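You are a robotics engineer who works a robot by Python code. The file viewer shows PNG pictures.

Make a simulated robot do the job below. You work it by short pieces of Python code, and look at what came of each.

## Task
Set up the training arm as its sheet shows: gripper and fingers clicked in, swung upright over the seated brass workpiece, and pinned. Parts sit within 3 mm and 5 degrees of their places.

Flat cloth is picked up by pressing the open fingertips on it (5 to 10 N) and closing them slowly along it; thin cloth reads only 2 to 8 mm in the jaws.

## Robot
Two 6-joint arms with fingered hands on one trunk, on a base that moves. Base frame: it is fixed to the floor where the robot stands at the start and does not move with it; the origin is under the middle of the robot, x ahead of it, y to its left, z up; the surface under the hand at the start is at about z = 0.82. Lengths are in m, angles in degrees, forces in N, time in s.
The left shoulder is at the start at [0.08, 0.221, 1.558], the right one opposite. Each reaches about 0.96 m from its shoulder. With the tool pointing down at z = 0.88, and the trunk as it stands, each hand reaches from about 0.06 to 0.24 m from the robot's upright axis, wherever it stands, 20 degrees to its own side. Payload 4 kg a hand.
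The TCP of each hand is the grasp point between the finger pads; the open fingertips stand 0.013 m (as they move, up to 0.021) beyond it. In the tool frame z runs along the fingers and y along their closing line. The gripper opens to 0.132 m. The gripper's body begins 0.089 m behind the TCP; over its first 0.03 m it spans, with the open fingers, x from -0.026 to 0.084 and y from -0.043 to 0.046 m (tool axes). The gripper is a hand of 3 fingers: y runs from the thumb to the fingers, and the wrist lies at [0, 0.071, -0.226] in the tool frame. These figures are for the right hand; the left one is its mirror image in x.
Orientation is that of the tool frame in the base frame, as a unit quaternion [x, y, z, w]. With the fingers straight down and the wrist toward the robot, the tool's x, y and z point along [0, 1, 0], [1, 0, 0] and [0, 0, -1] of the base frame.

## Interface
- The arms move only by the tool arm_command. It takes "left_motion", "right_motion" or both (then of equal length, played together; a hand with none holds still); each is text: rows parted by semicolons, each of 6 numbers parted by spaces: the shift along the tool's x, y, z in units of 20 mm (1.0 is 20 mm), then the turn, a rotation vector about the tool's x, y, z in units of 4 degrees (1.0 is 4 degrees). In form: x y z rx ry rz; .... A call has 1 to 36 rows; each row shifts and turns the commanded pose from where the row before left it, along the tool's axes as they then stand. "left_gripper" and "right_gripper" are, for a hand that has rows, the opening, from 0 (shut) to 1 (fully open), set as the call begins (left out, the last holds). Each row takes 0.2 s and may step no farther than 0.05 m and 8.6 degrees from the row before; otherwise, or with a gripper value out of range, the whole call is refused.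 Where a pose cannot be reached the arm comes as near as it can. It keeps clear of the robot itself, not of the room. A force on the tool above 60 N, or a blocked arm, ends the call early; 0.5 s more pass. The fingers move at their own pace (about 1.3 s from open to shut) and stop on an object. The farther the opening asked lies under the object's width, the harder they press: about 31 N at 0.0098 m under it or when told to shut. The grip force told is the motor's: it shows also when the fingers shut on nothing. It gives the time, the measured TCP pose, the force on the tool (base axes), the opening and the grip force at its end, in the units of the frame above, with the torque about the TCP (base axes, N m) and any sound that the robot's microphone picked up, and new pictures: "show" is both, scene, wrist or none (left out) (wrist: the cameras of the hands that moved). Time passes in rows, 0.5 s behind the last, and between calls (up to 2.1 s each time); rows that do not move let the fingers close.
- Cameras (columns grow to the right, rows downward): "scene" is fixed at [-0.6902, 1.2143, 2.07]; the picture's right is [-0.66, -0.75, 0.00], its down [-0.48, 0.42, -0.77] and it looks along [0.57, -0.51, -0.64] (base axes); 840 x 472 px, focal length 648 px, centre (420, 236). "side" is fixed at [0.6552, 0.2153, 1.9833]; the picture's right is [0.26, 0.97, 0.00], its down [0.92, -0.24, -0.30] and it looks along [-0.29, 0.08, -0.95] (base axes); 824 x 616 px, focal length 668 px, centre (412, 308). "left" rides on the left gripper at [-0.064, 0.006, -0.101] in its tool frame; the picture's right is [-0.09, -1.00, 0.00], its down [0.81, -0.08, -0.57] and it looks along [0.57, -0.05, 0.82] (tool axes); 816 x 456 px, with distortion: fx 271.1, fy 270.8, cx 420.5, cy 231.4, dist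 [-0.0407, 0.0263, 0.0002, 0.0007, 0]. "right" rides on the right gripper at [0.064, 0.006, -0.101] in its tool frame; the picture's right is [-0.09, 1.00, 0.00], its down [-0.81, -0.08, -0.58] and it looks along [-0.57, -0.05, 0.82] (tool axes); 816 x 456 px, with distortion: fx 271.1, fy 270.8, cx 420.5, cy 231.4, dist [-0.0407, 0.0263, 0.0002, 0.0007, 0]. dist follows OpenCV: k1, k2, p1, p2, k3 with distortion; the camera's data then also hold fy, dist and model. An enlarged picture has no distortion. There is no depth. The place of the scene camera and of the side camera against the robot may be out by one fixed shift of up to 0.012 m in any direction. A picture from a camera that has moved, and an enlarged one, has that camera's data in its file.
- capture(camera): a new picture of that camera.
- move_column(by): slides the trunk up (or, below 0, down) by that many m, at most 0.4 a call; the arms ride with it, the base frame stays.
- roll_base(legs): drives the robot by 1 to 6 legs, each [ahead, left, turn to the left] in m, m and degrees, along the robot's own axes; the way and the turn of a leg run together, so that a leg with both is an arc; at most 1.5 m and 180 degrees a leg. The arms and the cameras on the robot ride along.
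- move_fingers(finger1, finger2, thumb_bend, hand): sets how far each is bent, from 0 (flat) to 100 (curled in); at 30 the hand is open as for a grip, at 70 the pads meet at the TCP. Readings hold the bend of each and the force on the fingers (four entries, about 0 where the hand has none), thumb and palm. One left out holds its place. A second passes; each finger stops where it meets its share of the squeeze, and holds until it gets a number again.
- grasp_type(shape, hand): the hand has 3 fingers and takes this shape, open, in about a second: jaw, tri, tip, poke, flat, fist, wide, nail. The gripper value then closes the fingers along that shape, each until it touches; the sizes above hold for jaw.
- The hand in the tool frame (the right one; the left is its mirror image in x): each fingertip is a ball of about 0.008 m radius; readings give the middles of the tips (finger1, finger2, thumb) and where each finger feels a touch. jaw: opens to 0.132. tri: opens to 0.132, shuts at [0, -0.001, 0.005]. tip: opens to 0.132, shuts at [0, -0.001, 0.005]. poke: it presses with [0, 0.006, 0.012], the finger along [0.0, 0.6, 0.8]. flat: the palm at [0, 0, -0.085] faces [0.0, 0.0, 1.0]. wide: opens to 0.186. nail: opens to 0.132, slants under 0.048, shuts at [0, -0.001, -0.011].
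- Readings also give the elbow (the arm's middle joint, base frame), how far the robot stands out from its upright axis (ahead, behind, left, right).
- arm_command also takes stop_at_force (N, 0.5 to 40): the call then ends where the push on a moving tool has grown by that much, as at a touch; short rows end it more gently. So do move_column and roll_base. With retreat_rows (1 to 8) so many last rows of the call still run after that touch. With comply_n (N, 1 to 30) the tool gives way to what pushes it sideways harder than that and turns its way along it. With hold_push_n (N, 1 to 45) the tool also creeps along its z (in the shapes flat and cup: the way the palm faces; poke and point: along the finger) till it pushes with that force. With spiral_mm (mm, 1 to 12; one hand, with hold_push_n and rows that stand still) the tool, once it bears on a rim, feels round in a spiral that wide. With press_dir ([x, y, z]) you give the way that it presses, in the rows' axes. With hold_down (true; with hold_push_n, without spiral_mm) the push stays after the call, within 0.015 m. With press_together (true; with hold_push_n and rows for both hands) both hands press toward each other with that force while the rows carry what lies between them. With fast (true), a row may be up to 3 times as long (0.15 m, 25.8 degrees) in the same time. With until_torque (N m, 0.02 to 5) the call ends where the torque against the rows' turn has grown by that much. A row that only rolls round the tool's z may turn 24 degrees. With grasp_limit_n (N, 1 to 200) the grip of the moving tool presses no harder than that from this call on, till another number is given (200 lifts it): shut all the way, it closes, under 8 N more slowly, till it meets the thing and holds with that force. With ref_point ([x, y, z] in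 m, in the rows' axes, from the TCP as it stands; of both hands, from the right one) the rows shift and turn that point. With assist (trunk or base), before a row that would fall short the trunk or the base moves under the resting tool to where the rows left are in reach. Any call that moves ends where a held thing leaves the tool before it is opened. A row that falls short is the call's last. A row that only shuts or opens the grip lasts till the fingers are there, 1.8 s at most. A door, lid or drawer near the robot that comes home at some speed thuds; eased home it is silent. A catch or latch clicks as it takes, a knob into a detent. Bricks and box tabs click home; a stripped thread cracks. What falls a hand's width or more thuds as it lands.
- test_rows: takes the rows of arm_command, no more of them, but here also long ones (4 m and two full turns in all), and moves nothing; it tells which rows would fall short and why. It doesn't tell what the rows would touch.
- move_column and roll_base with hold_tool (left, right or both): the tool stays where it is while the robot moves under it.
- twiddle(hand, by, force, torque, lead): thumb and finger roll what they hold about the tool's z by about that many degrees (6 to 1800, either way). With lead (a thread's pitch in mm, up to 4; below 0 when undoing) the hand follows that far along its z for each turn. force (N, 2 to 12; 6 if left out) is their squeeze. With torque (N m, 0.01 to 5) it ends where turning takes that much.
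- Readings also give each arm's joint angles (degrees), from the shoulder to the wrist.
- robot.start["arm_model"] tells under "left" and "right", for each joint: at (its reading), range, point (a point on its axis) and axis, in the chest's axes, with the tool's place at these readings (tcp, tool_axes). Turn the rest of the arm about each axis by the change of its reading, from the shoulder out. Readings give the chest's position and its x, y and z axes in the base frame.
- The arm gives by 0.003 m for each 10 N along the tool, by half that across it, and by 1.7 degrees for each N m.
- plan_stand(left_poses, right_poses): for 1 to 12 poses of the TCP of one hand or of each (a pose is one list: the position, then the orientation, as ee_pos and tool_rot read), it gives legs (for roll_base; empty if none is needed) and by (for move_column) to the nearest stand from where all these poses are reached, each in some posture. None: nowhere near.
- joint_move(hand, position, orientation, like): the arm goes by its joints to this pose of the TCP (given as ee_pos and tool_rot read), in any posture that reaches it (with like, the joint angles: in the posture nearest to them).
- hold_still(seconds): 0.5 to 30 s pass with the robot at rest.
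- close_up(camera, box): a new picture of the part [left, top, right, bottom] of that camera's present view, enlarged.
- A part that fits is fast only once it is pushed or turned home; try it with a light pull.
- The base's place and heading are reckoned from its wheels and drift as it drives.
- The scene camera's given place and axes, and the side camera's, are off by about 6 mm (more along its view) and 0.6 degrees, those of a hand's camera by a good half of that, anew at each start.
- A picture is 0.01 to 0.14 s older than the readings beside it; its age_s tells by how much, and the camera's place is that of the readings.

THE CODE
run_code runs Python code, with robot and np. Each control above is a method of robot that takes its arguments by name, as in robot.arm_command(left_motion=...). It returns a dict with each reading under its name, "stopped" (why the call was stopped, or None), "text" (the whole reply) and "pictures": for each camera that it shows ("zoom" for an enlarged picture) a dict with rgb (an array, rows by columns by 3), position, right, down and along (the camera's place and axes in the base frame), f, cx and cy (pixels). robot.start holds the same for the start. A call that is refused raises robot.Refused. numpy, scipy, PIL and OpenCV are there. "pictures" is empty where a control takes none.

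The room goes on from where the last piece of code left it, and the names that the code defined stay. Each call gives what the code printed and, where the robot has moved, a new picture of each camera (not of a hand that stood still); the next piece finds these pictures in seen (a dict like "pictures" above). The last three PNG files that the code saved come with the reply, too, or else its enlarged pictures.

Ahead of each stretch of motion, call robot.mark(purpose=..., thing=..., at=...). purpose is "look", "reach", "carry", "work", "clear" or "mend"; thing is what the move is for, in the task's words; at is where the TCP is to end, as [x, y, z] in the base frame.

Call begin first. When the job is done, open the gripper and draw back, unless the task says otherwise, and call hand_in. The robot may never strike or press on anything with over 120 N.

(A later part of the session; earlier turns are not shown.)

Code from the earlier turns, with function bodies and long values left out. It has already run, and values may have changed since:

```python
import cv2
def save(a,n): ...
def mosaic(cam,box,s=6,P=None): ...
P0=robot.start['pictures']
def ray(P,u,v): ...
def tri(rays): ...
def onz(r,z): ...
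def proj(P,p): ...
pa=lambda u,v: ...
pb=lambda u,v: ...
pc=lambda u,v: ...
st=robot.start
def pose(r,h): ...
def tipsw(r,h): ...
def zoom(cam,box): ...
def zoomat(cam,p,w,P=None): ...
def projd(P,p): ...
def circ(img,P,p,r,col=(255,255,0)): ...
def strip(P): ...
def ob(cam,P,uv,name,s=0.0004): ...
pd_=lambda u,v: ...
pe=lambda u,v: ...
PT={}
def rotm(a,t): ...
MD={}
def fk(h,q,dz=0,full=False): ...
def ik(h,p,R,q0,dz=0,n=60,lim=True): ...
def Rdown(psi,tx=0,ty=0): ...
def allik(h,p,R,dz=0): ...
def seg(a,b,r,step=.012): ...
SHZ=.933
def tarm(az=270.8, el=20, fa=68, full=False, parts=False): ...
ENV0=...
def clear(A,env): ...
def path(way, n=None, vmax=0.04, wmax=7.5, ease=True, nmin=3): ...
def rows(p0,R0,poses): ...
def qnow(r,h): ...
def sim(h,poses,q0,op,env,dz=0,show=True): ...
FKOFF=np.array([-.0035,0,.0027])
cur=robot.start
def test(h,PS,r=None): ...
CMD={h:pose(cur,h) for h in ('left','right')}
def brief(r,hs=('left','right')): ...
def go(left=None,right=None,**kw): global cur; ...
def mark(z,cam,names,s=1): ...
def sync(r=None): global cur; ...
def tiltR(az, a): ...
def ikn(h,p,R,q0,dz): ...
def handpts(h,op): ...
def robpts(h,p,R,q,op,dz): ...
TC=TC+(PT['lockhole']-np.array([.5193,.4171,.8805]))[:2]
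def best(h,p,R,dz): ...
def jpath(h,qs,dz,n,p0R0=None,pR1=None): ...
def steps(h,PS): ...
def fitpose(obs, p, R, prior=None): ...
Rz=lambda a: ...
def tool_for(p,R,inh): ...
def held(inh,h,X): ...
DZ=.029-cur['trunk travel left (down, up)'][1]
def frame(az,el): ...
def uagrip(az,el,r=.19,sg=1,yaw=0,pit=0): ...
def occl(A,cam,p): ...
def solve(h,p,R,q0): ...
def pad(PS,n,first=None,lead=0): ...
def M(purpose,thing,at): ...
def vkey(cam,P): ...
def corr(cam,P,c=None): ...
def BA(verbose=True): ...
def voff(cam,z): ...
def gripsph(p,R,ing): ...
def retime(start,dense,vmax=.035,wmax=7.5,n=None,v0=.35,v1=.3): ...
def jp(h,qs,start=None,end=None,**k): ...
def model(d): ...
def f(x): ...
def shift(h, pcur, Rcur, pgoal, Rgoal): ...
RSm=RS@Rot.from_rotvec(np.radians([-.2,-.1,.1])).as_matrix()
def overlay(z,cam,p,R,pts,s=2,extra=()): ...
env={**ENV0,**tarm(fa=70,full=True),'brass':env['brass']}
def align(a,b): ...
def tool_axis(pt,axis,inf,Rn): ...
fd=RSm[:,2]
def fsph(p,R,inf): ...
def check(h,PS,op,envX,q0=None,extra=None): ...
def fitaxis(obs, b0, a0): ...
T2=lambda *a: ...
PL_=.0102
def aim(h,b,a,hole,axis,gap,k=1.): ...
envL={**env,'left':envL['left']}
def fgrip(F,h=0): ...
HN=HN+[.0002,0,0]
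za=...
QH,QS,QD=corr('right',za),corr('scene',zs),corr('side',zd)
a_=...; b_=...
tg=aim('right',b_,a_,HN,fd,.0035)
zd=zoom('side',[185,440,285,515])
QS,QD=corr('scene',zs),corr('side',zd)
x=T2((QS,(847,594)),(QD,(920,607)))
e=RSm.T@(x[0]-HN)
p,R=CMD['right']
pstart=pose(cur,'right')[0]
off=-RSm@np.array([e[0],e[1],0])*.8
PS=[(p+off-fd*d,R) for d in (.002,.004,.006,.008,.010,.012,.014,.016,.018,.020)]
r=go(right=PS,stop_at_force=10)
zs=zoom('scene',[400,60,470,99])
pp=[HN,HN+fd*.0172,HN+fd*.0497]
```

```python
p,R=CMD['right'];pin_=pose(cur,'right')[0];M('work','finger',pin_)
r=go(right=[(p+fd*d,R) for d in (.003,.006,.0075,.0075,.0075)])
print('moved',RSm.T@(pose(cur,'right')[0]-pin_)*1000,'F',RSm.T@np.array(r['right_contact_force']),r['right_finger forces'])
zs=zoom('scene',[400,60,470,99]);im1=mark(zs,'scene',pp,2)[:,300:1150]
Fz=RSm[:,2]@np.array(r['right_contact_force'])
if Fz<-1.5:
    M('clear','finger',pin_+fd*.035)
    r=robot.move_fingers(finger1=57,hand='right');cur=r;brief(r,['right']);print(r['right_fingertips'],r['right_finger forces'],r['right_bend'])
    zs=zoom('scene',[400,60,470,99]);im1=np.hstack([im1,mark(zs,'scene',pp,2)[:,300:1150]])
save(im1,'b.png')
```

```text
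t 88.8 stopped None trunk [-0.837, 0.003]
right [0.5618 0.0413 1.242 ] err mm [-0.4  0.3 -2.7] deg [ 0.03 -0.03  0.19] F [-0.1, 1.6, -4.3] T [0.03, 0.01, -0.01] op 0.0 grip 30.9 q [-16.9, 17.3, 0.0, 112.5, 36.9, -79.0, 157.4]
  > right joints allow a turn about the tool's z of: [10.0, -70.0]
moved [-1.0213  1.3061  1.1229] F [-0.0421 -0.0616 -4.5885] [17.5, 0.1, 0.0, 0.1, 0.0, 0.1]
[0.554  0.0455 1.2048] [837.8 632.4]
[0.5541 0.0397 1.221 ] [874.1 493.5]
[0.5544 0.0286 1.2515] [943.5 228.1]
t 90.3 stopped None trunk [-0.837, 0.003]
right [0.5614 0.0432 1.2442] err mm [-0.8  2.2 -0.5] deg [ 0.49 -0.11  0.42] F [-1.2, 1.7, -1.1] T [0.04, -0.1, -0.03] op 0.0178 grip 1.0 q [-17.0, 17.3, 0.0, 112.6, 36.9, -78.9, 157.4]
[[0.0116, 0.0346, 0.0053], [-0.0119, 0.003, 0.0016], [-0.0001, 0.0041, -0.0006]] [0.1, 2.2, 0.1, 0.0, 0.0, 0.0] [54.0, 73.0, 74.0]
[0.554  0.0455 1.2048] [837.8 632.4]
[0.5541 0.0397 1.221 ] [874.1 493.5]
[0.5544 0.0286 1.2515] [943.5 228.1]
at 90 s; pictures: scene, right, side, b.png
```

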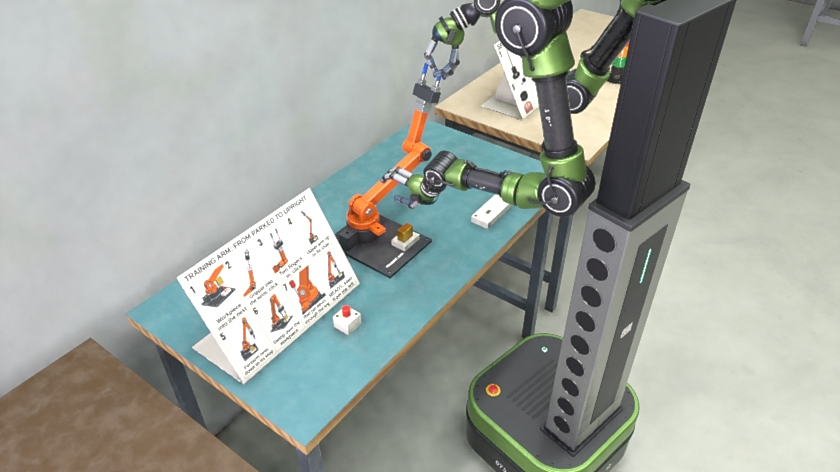

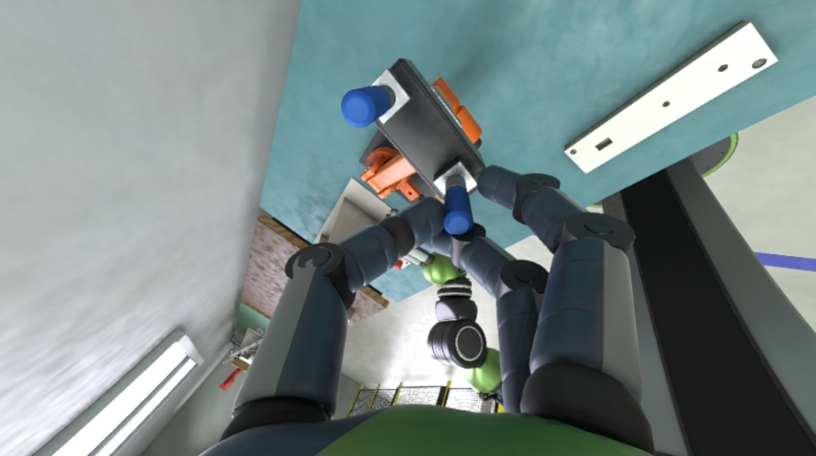

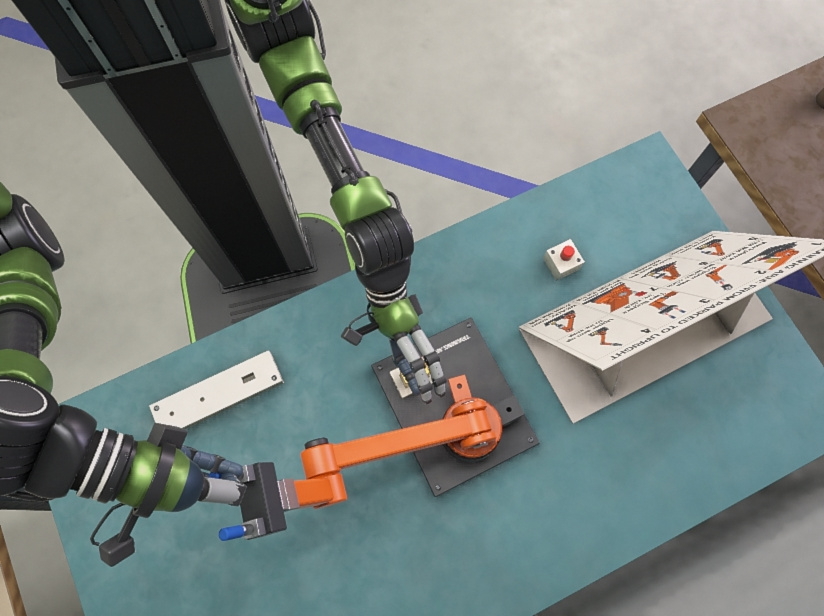

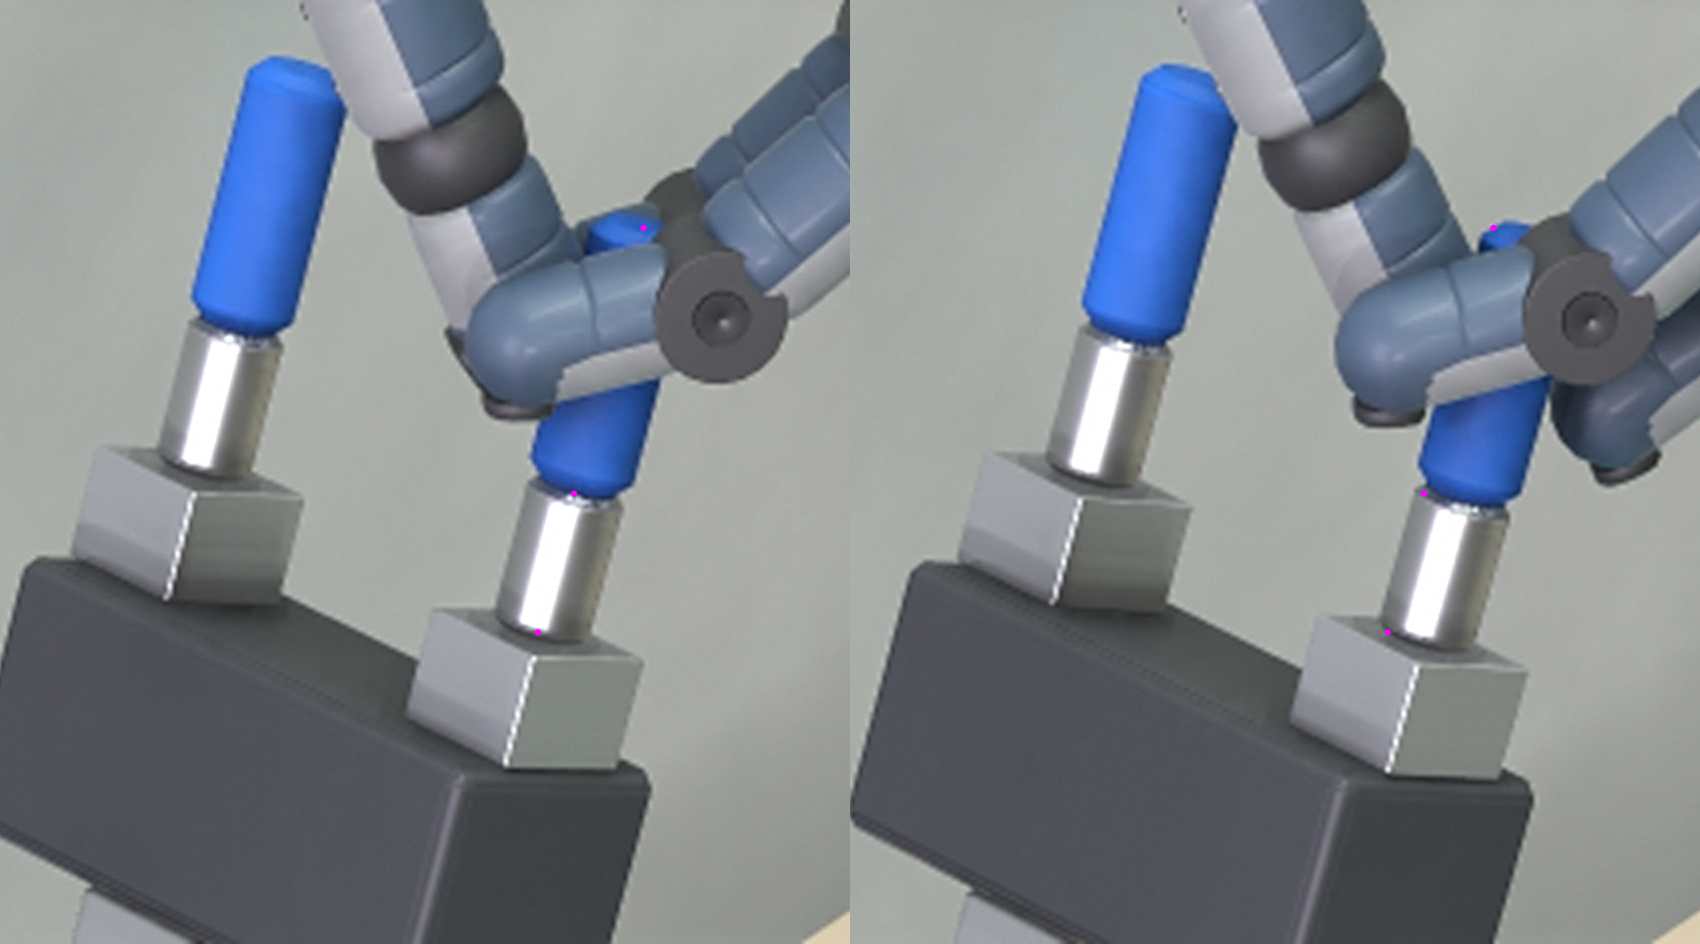

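```python
Pr=corr('right',P0['right']);p_,R_=pose(st,'right')
def undist(P,u,v):
    K=np.array([[P['f'],0,P['cx']],[0,P['fy'],P['cy']],[0,0,1]]);x=cv2.undistortPoints(np.array([[[u,v]]],float),K,np.array(P['dist']))[0,0]
    return x[0]*P['f']+P['cx'],x[1]*P['f']+P['cy']
for b,pts in ((30,((622,230),(603,182))),(51.5,((610,229),(545,181))),(60.5,((576,223),(512,181))),(72,((540,220),(470,185)))):
    o=[]
    for uv in pts:
        c,d=ray(Pr,*undist(Pr,*uv));c=R_.T@(c-p_);d=R_.T@d;o.append((c+d*(.0235-c[0])/d[0]).round(4))
    print(b,o)
# training arm: present state from the fixed cameras
zs=zoom('scene',[340,60,480,235]);zd=zoom('side',[210,380,520,560])
def boxes(az,el,fa):
    e,t,w=frame(az,el);f,n,_=frame(az,fa);S=np.r_[TC,SHZ];E=S+LU*e;F=E+WO*w
    Bu=np.array([e,t,w]).T;Bf=np.array([f,n,w]).T
    return dict(ua=(S+e*LU/2,Bu,[LU/2,.014,.016]),boss=(E-.003*w,Bu,[.026,.026,.026]),boss2=(F+.002*w,Bf,[.022,.022,.02]),fa=(F+f*.057,Bf,[.057,.013,.015]),wr=(F+f*.126,Bf,[.012,.0178,.0178]),fl=(F+f*.145,Bf,[.007,.0166,.0162]),
      body=(F+f*.168,Bf,[.017,.0171,.039]),b1=(F+f*.192+.03*w,Bf,[.007,.01,.009]),b2=(F+f*.192-.03*w,Bf,[.007,.01,.009]),f1=(F+f*.223+.03*w,Bf,[.025,.0065,.0065]),f2=(F+f*.223-.03*w,Bf,[.025,.0065,.0065]),sh=(S,Bu,[.028,.028,.035]))
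def drawb(z,cam,B,s=1):
    im=cv2.resize(z['rgb'],None,fx=s,fy=s,interpolation=cv2.INTER_CUBIC);Q=corr(cam,z)
    for c,R,h in B.values():
        V=[c+R@(np.array(h)*[i,j,k]) for i in(-1,1) for j in(-1,1) for k in(-1,1)];U=[np.int32((proj(Q,v)*s-.5)*16) for v in V]
        for i in range(8):
            for m in (1,2,4):
                if i<i^m: cv2.line(im,tuple(U[i].tolist()),tuple(U[i^m].tolist()),(255,255,0),1,cv2.LINE_AA,4)
    return im
LU=.25;WO=.0455;AZ=270.8
WC=np.mean([PT[k] for k in ('w+x+y','w+x-y','w-x+y','w-x-y')],0);e,t,w=frame(AZ,20);print('elbow from socket',WC-fd*.138-w*WO,np.r_[TC,SHZ]+LU*e)
save(drawb(zs,'scene',boxes(AZ,20,68.7),2),'a.png');save(drawb(zd,'side',boxes(AZ,20,68.7),2),'b.png')
```

```text
30 [array([ 0.0235,  0.0561, -0.0501]), array([ 0.0235,  0.0661, -0.0222])]
51.5 [array([ 0.0235,  0.0535, -0.0494]), array([ 0.0235,  0.0476, -0.0183])]
60.5 [array([ 0.0235,  0.0462, -0.0456]), array([ 0.0235,  0.0363, -0.0164])]
72 [array([ 0.0235,  0.0372, -0.043 ]), array([ 0.0235,  0.0208, -0.0173])]
elbow from socket [0.5369 0.113  1.0183] [0.5377 0.1135 1.0185]
at 90 s; pictures: a.png, b.png
```

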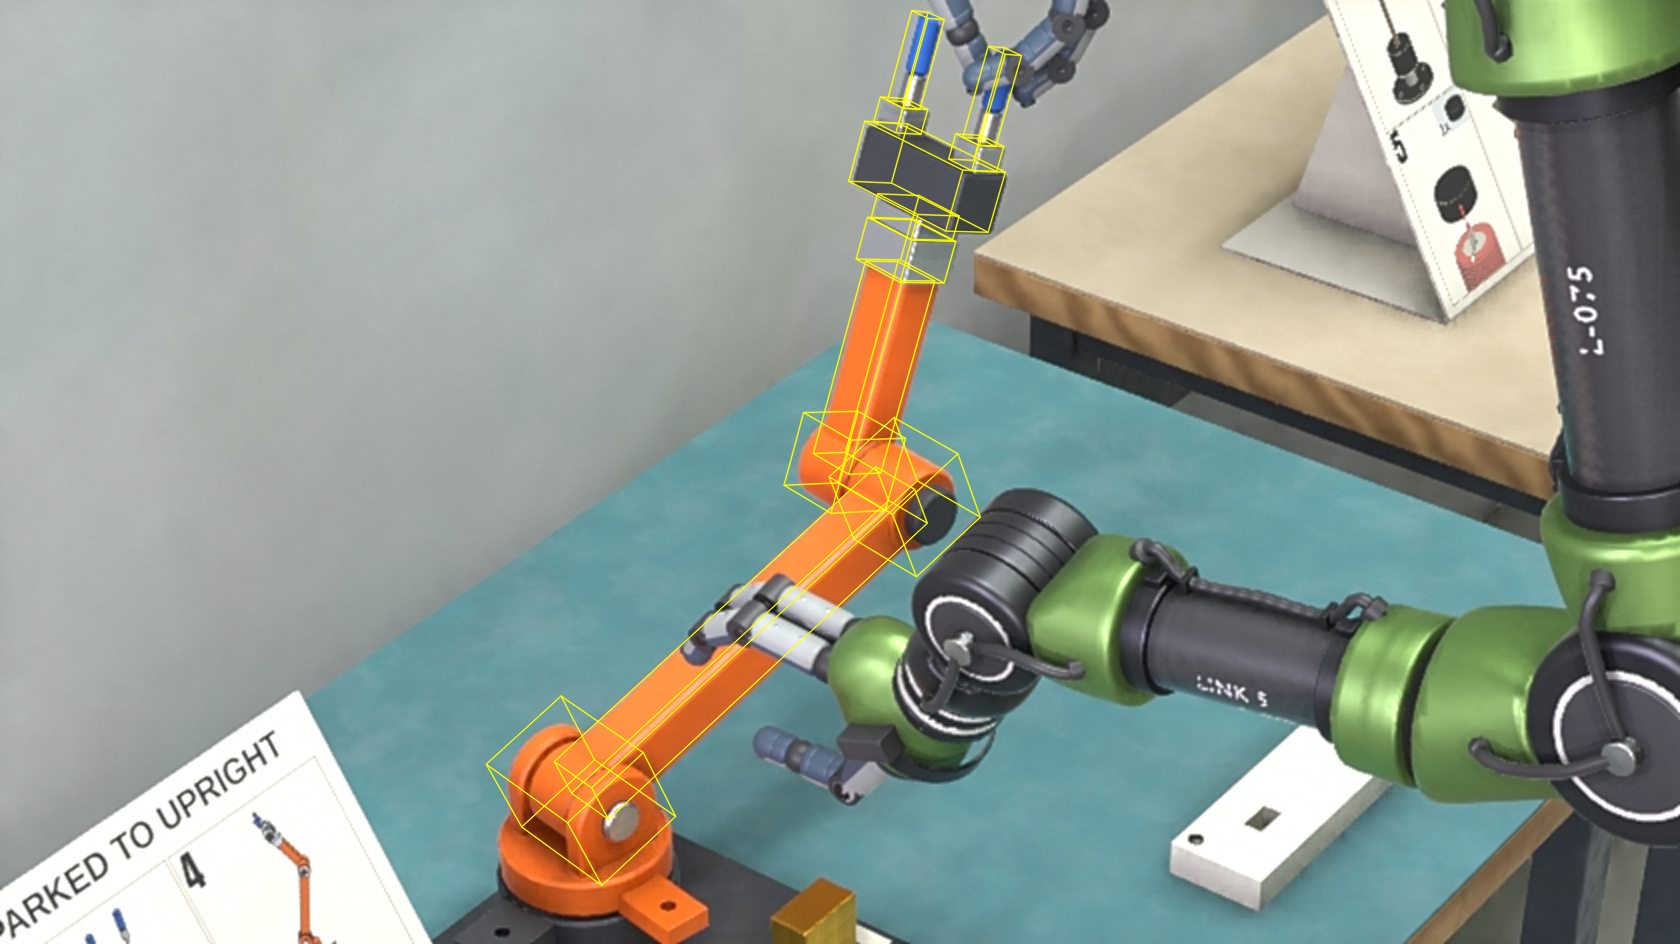

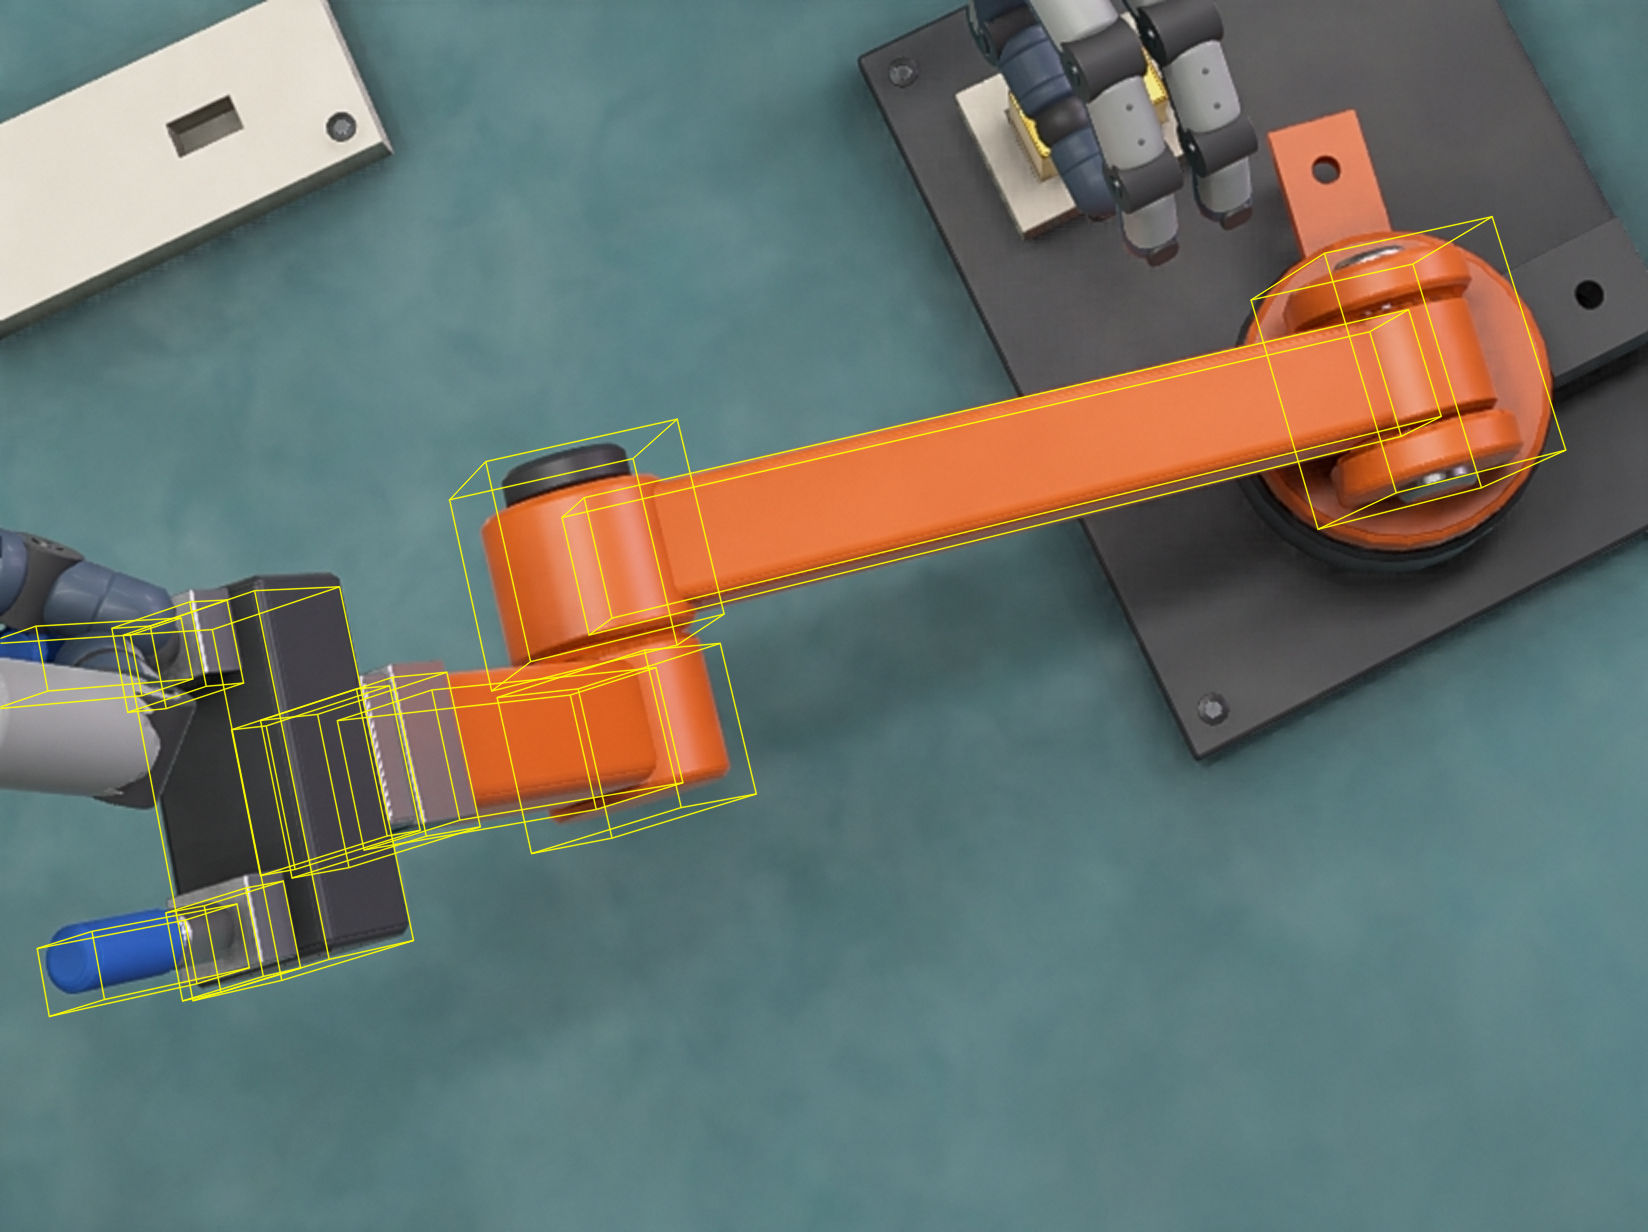

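```python
AZ=270.3
BT=[30,51.5,60.5,72]
def fingerpts(b,x,sg):
    mj=[np.interp(b,BT,[.056,.0535,.0462,.0372]),np.interp(b,BT,[-.05,-.0494,-.0456,-.043])];dj=[np.interp(b,BT,[.066,.0476,.0363,.0208]),np.interp(b,BT,[-.022,-.0183,-.0164,-.0173])]
    P=lambda a:[x,sg*a[0],a[1]];tip=[.074-.00165*(b-30),.005]
    return np.vstack([seg(P([.032,-.095]),P(mj),.011),seg(P(mj),P(dj),.0115),seg(P(dj),P(np.array(tip)*.5+np.array(dj)*.5),.009)[1:]]),np.r_[P(tip),.008]
def hand2(h,b):
    s=1 if h=='right' else -1
    o=[seg([0,0,-.125],[0,.005,-.13],.044),seg([0,.01,-.15],[0,.071,-.226],.036,.02),seg([-.01,.071,-.226],[.01,.071,-.226],.047),seg([s*.04,.006,-.11],[s*.07,.006,-.108],.02)];T=[]
    for x,sg in ((.012,1),(-.012,1),(0,-1)):
        a,t=fingerpts(b,x,sg);o.append(a);T.append(t)
    return np.vstack(o),np.array(T)
def W(S,p,R): return np.c_[S[:,:3]@R.T+p,S[:,3]]
def armsph(pts): return np.vstack([np.c_[np.linspace(pts[1],pts[2],8),np.full(8,.06)],np.c_[np.linspace(pts[2],pts[4],14),np.full(14,.046)]])
def boxd(S,B):
    out=[]
    for c,R,h in B.values():
        d=np.abs((S[:,:3]-c)@R)-h;out.append(np.linalg.norm(np.maximum(d,0),axis=1)+np.minimum(d.max(1),0)-S[:,3])
    return np.array(out)
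def sphd(S,Bs): return (np.linalg.norm(S[:,None,:3]-Bs[None,:,:3],axis=2)-S[:,None,3]-Bs[None,:,3]).min(1)
# left hand on the upper arm
RUA=.185
for yaw,pit in ((0,0),(-15,0),(-15,-8)):
    q=qnow(cur,'left');PS=[uagrip(AZ,el,RUA,1,yaw,pit) for el in (20,25,30,35,40,45,50,55,60,64)];Qs=sim('left',PS,q,.03,env,DZ,show=False)
    pre=(PS[0][0]-.05*PS[0][1][:,2],PS[0][1])
    print(yaw,pit,Qs[0].round(),Qs[8].round(),test('left',path([pose(cur,'left'),pre,PS[0]])+PS[1:]))
```

```text
0 0 [ -6. -19.  89.  24. -19.  -3.] [ 23. -20. 101.  73. -58. -22.] every row is in reach
-15 0 [  8. -16.  83.  66. -33. -60.] [ 28. -14.  88.  87. -68. -46.] every row is in reach
-15 -8 [  6. -15.  76.  90. -26. -84.] [ 24. -16.  86.  96. -58. -54.] every row is in reach
at 90 s; pictures: scene, side
```

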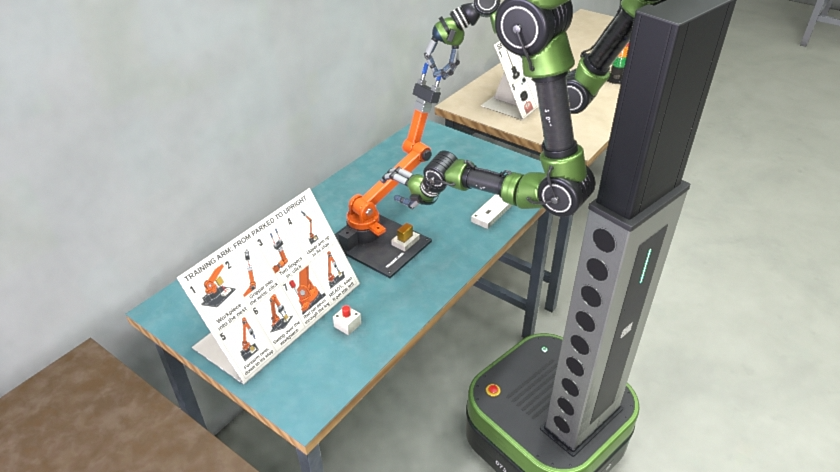

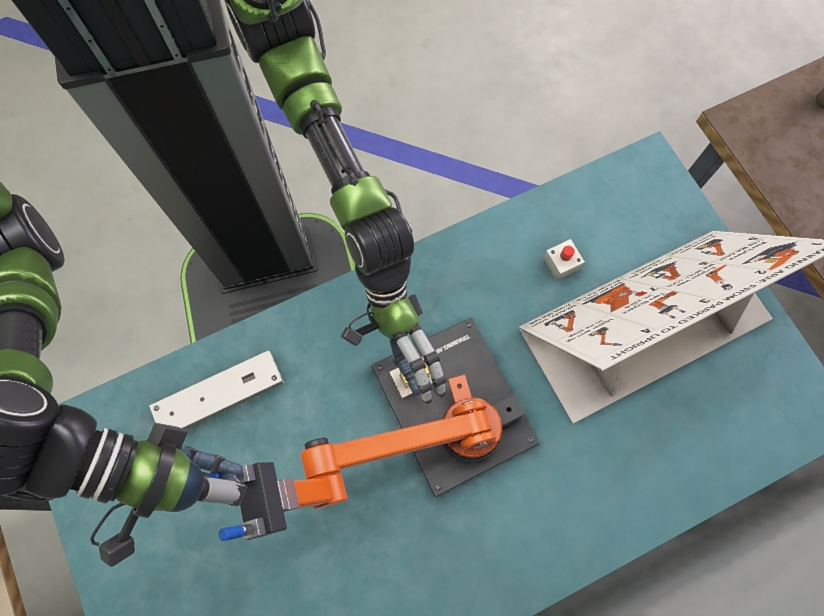

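```python
import inspect
print(cur['text'])
a=robot.capture(camera='scene')['pictures']['scene'];b=robot.capture(camera='side')['pictures']['side']
save(cv2.resize(a['rgb'],None,fx=1.8,fy=1.8,interpolation=cv2.INTER_CUBIC),'a.png');save(cv2.resize(b['rgb'],None,fx=1.6,fy=1.6,interpolation=cv2.INTER_CUBIC),'b.png')
z=zoomat('scene',np.array([.5,.25,1.05]),330);save(z['rgb'],'c.png')
```

```text
time: 90.3
left_ee_pos: [0.4713, 0.2815, 0.9988]
left_tool_rot: [0.473, 0.678, 0.391, 0.404]
left_contact_force: [0.4, 0.5, 1.0]
left_mean force: [0.04, -0.06, -0.21]
left_ft_torque: [-0.04, 0.0, 0.0]
left_opening: 0.0528
left_finger_force: 0.0
left_shape: jaw
left_bend: [54.0, 54.0, 54.0]
left_finger forces: [0.0, 0.0, 0.0, 0.0, 0.0, 0.0]
left_fingertips: [[-0.0117, 0.0342, 0.0056], [0.0119, 0.0349, 0.0053], [-0.0001, -0.0349, 0.0043]]
left_joint angles: [12.1, -25.0, 0.0, 107.6, 10.4, -54.4, -0.4]
left_elbow: [-0.0408, 0.1923, 1.2298]
right_ee_pos: [0.5614, 0.0432, 1.2442]
right_tool_rot: [0.931, -0.308, -0.012, -0.195]
right_contact_force: [-1.2, 1.7, -1.1]
right_mean force: [0.72, 2.91, -1.56]
right_ft_torque: [0.04, -0.1, -0.03]
right_opening: 0.0178
right_finger_force: 1.0
right_shape: fingers
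right_bend: [54.0, 73.0, 74.0]
right_finger forces: [0.1, 2.2, 0.1, 0.0, 0.0, 0.0]
right_fingertips: [[0.0116, 0.0346, 0.0053], [-0.0119, 0.003, 0.0016], [-0.0001, 0.0041, -0.0006]]
right_touch: [-, [-0.0051, 0.0184, -0.009], -]
right_joint angles: [-17.0, 17.3, 0.0, 112.6, 36.9, -78.9, 157.4]
right_elbow: [0.2205, -0.1772, 1.2357]
trunk travel left (down, up): [-0.837, 0.003]
robot x, y, heading: [-0.0018, 0.0034, -0.0]
stands out: [0.623, 0.29, 0.316, 0.309]
chest position: [0.0027, 0.0018, 1.585]
chest axes: [[1.0, 0.0, -0.0017], [0.0, 1.0, -0.0009], [0.0017, 0.0009, 1.0]]
at 90 s; pictures: a.png, b.png, c.png
```

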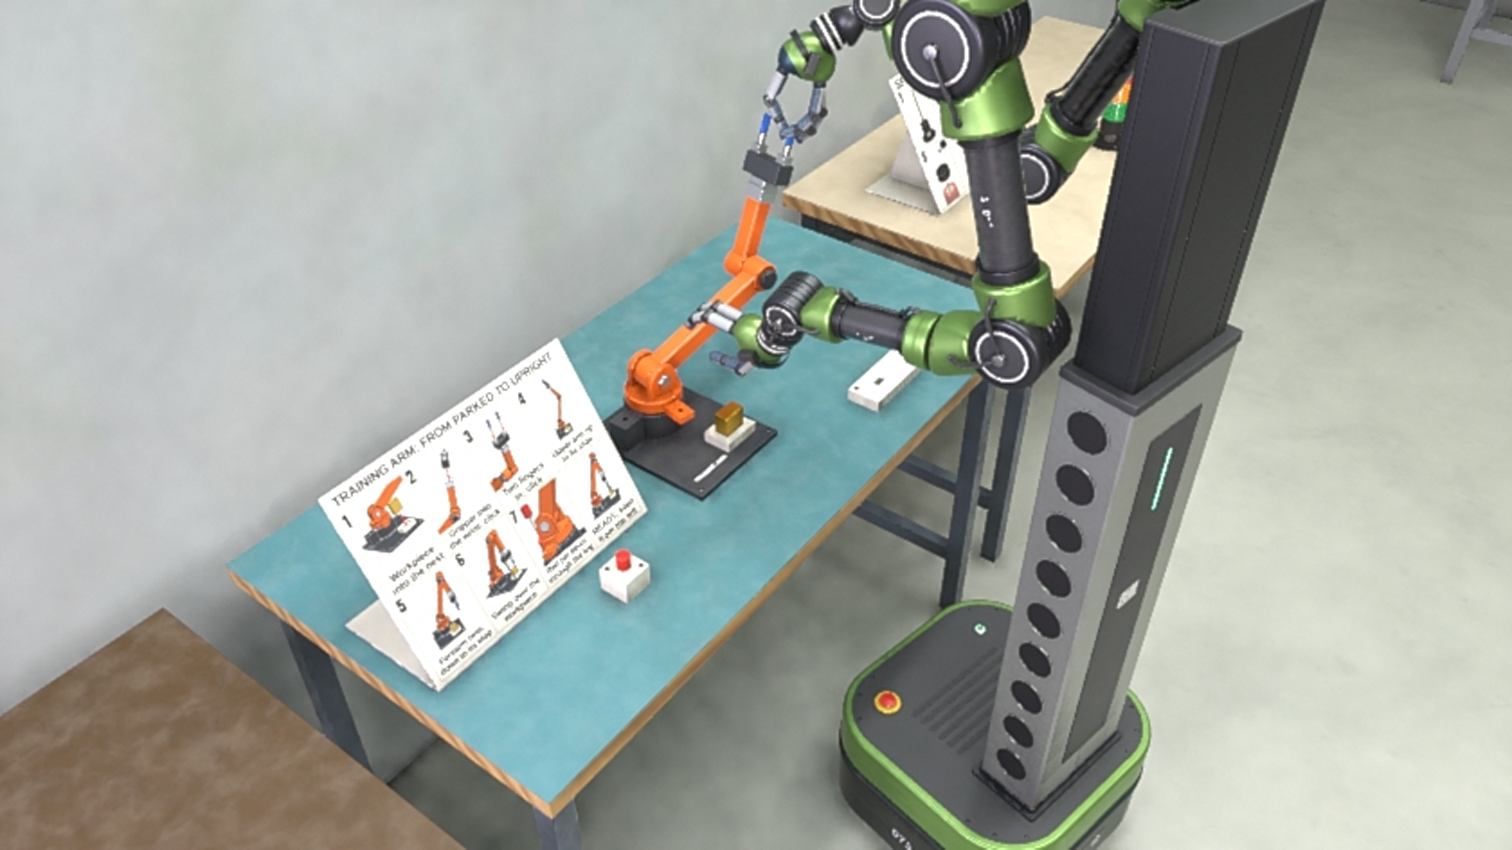

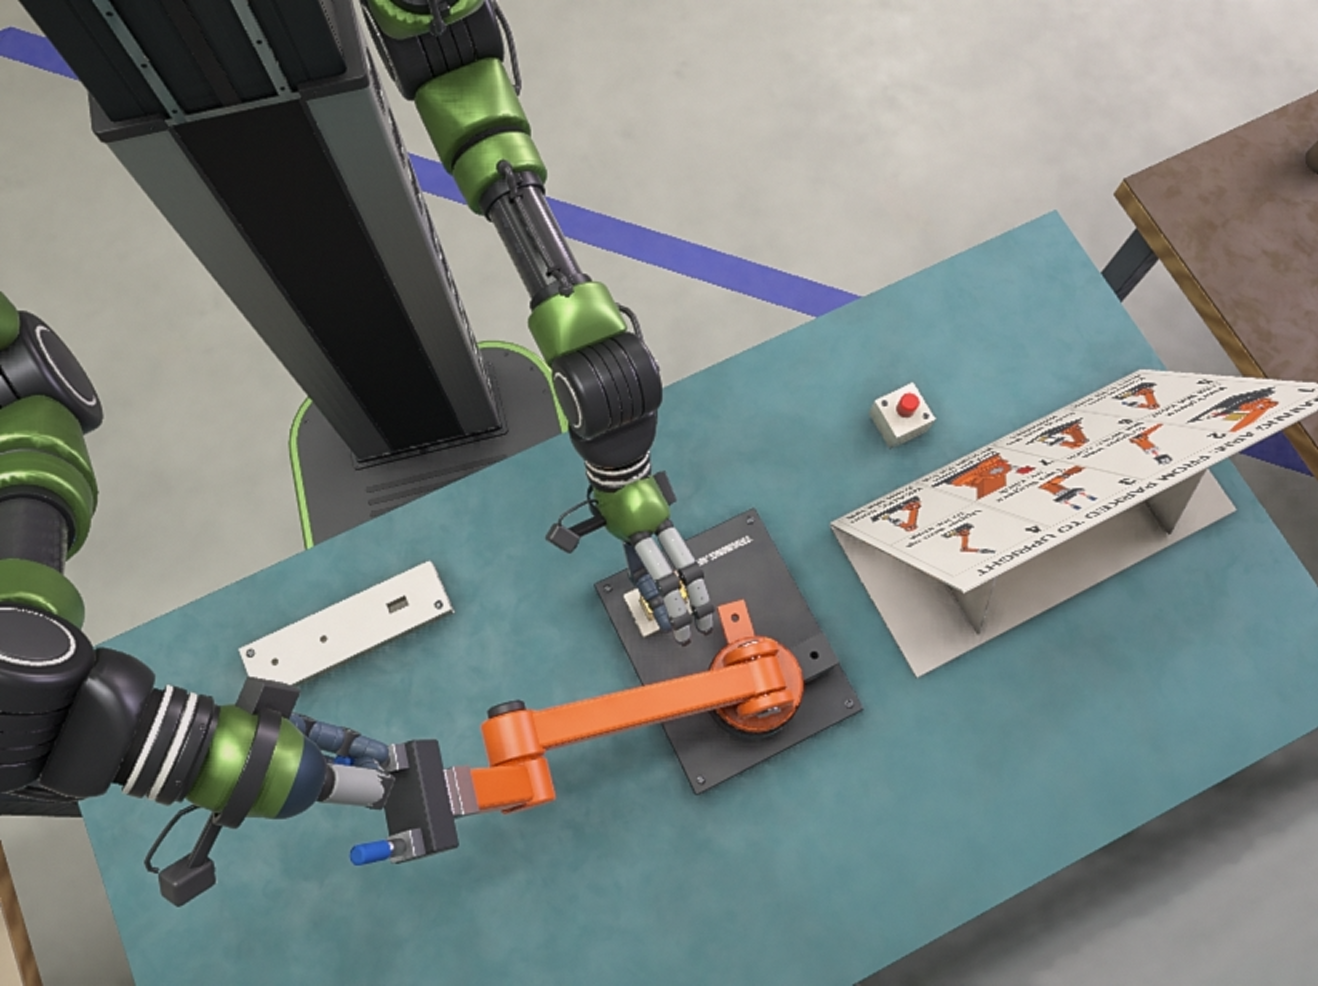

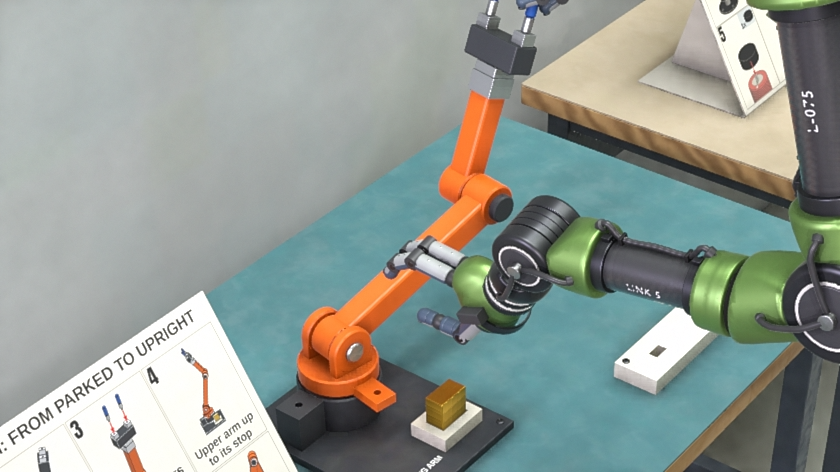

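```python
z=zoom('scene',[250,195,390,274]);save(cv2.resize(z['rgb'],None,fx=1.7,fy=1.7,interpolation=cv2.INTER_CUBIC),'a.png')
z=zoom('scene',[250,250,390,329]);save(cv2.resize(z['rgb'],None,fx=1.7,fy=1.7,interpolation=cv2.INTER_CUBIC),'b.png')
z=zoom('scene',[200,290,360,380]);save(cv2.resize(z['rgb'],None,fx=1.7,fy=1.7,interpolation=cv2.INTER_CUBIC),'c.png')
print(MD['left']['rg'],MD['right']['rg'],fd,DZ,FKOFF,ENV0.keys())
```

```text
[[-107.  107.]
 [ -66.  124.]
 [   2.  147.]
 [-164.  164.]
 [-115.  115.]
 [-172.  172.]] [[-107.  107.]
 [ -66.  124.]
 [   2.  147.]
 [-164.  164.]
 [-115.  115.]
 [-172.  172.]] [ 0.0082 -0.3403  0.9403] 0.026000000000000002 [-0.0035  0.      0.0027] dict_keys(['sheet', 'lock', 'trayg', 'f1', 'f2', 'pinb'])
at 90 s; pictures: a.png, b.png, c.png
```

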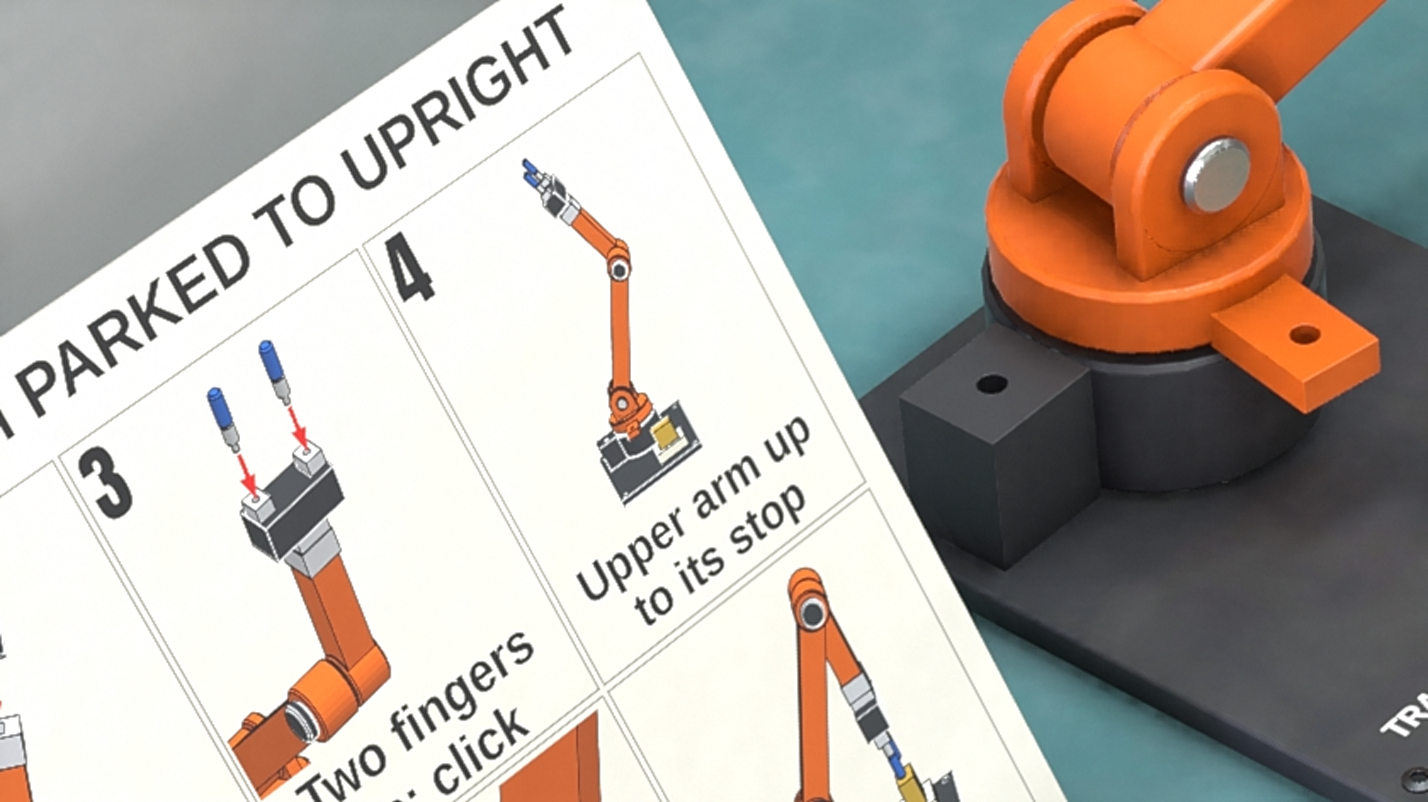

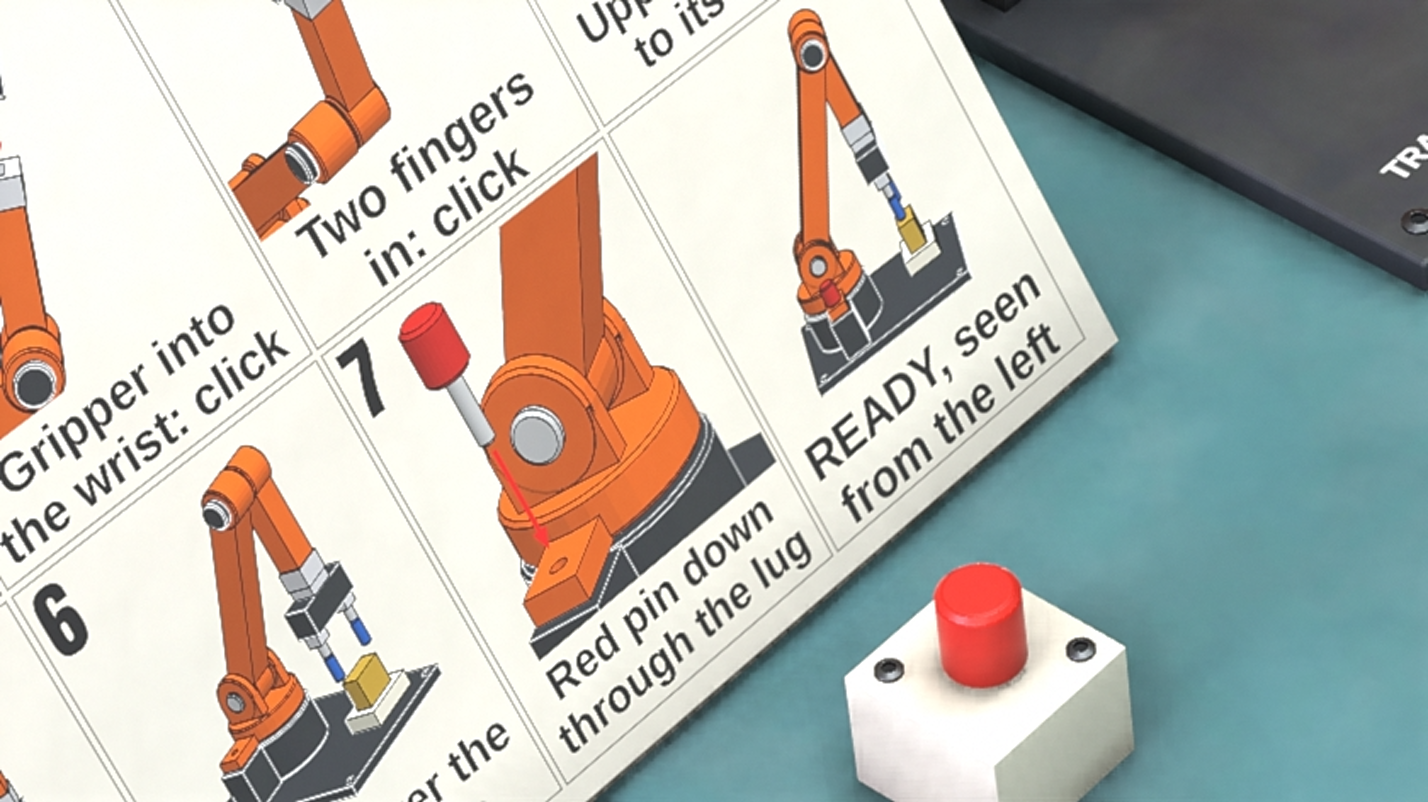

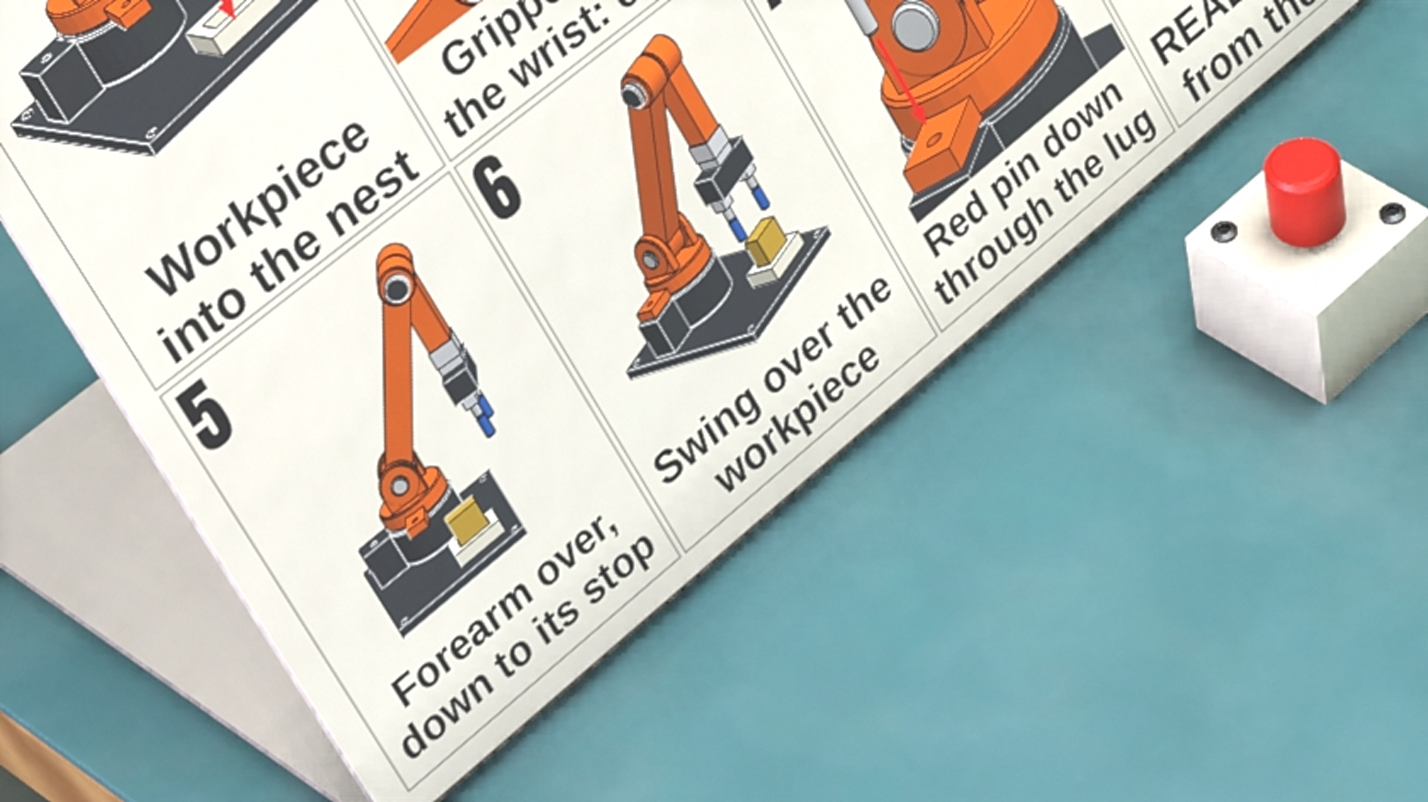

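```python
from scipy.optimize import least_squares
import time
print(BT,RUA if 'RUA' in globals() else None, AZ)
qL0=qnow(cur,'left')
for yaw,pit in ((0,0),(-15,0),(15,0),(0,10),(0,-10)):
    q=qL0
    for el in (20,40,60):
        p,R=uagrip(AZ,el,.185,1,yaw,pit);q,e=ik('left',p+FKOFF,R,q,DZ);pts=fk('left',q,DZ,True)[2];print(yaw,pit,el,q.round(),round(e,4),'elb',pts[2].round(3),'wr',pts[4].round(3),'z',R[:,2].round(2))
pts=fk('right',qnow(cur,'right'),DZ,True)[2];print(pts.round(3))
```

```text
[30, 51.5, 60.5, 72] 0.185 270.3
0 0 20 [ -6. -19.  89.  24. -19.  -3.] 0.0 elb [-0.005  0.23   1.218] wr [0.302 0.198 1.065] z [1.   0.01 0.  ]
0 0 40 [  8. -21.  98.  58. -37. -23.] 0.0 elb [-0.021  0.208  1.222] wr [0.301 0.251 1.109] z [1.   0.01 0.  ]
0 0 60 [ 23. -20. 101.  73. -58. -22.] 0.0 elb [-0.005  0.185  1.22 ] wr [0.301 0.316 1.131] z [1.   0.01 0.  ]
-15 0 20 [  8. -16.  83.  66. -33. -60.] 0.0 elb [0.013 0.212 1.214] wr [0.309 0.254 1.045] z [ 0.97 -0.24  0.09]
-15 0 40 [ 18. -17.  88.  77. -52. -55.] 0.0 elb [0.012 0.199 1.215] wr [0.309 0.297 1.07 ] z [ 0.97 -0.19  0.17]
-15 0 60 [ 28. -14.  88.  87. -68. -46.] 0.0 elb [0.03  0.194 1.212] wr [0.309 0.346 1.08 ] z [ 0.97 -0.12  0.22]
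15 0 20 [-19. -17.  91. -25. -30.  60.] 0.0 elb [0.009 0.246 1.216] wr [0.31  0.142 1.086] z [ 0.96  0.25 -0.09]
15 0 40 [ -4. -22. 105.  21. -35.  25.] 0.0 elb [-0.025  0.228  1.223] wr [0.309 0.205 1.147] z [ 0.96  0.2  -0.17]
15 0 60 [ 16. -22. 111.  53. -54.   8.] 0.0 elb [-0.02   0.193  1.223] wr [0.309 0.286 1.183] z [ 0.97  0.13 -0.22]
0 10 20 [ -2. -19.  96.  23. -37.  -3.] 0.0 elb [-0.006  0.225  1.218] wr [0.317 0.211 1.102] z [ 0.99 -0.05 -0.16]
0 10 40 [ 13. -20. 102.  50. -54. -18.] 0.0 elb [-0.009  0.201  1.219] wr [0.317 0.276 1.139] z [ 0.99 -0.11 -0.13]
0 10 60 [ 28. -16. 102.  68. -74. -18.] 0.0 elb [0.019 0.189 1.214] wr [0.317 0.35  1.151] z [ 0.99 -0.15 -0.09]
0 -10 20 [-10. -17.  80.  31.  -1.  -9.] 0.0 elb [0.009 0.234 1.215] wr [0.293 0.183 1.027] z [0.98 0.06 0.16]
0 -10 40 [  1. -21.  93.  75. -20. -38.] 0.0 elb [-0.02   0.22   1.221] wr [0.293 0.224 1.077] z [0.98 0.12 0.13]
0 -10 60 [ 16. -22.  99.  82. -41. -29.] 0.0 elb [-0.021  0.193  1.223] wr [0.292 0.28  1.111] z [0.98 0.16 0.09]
[[ 0.079 -0.22   1.689]
 [ 0.079 -0.22   1.585]
 [ 0.221 -0.177  1.238]
 [ 0.324 -0.146  1.279]
 [ 0.495 -0.093  1.429]
 [ 0.526 -0.041  1.395]]
at 90 s; pictures: none, as the robot has not moved
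```

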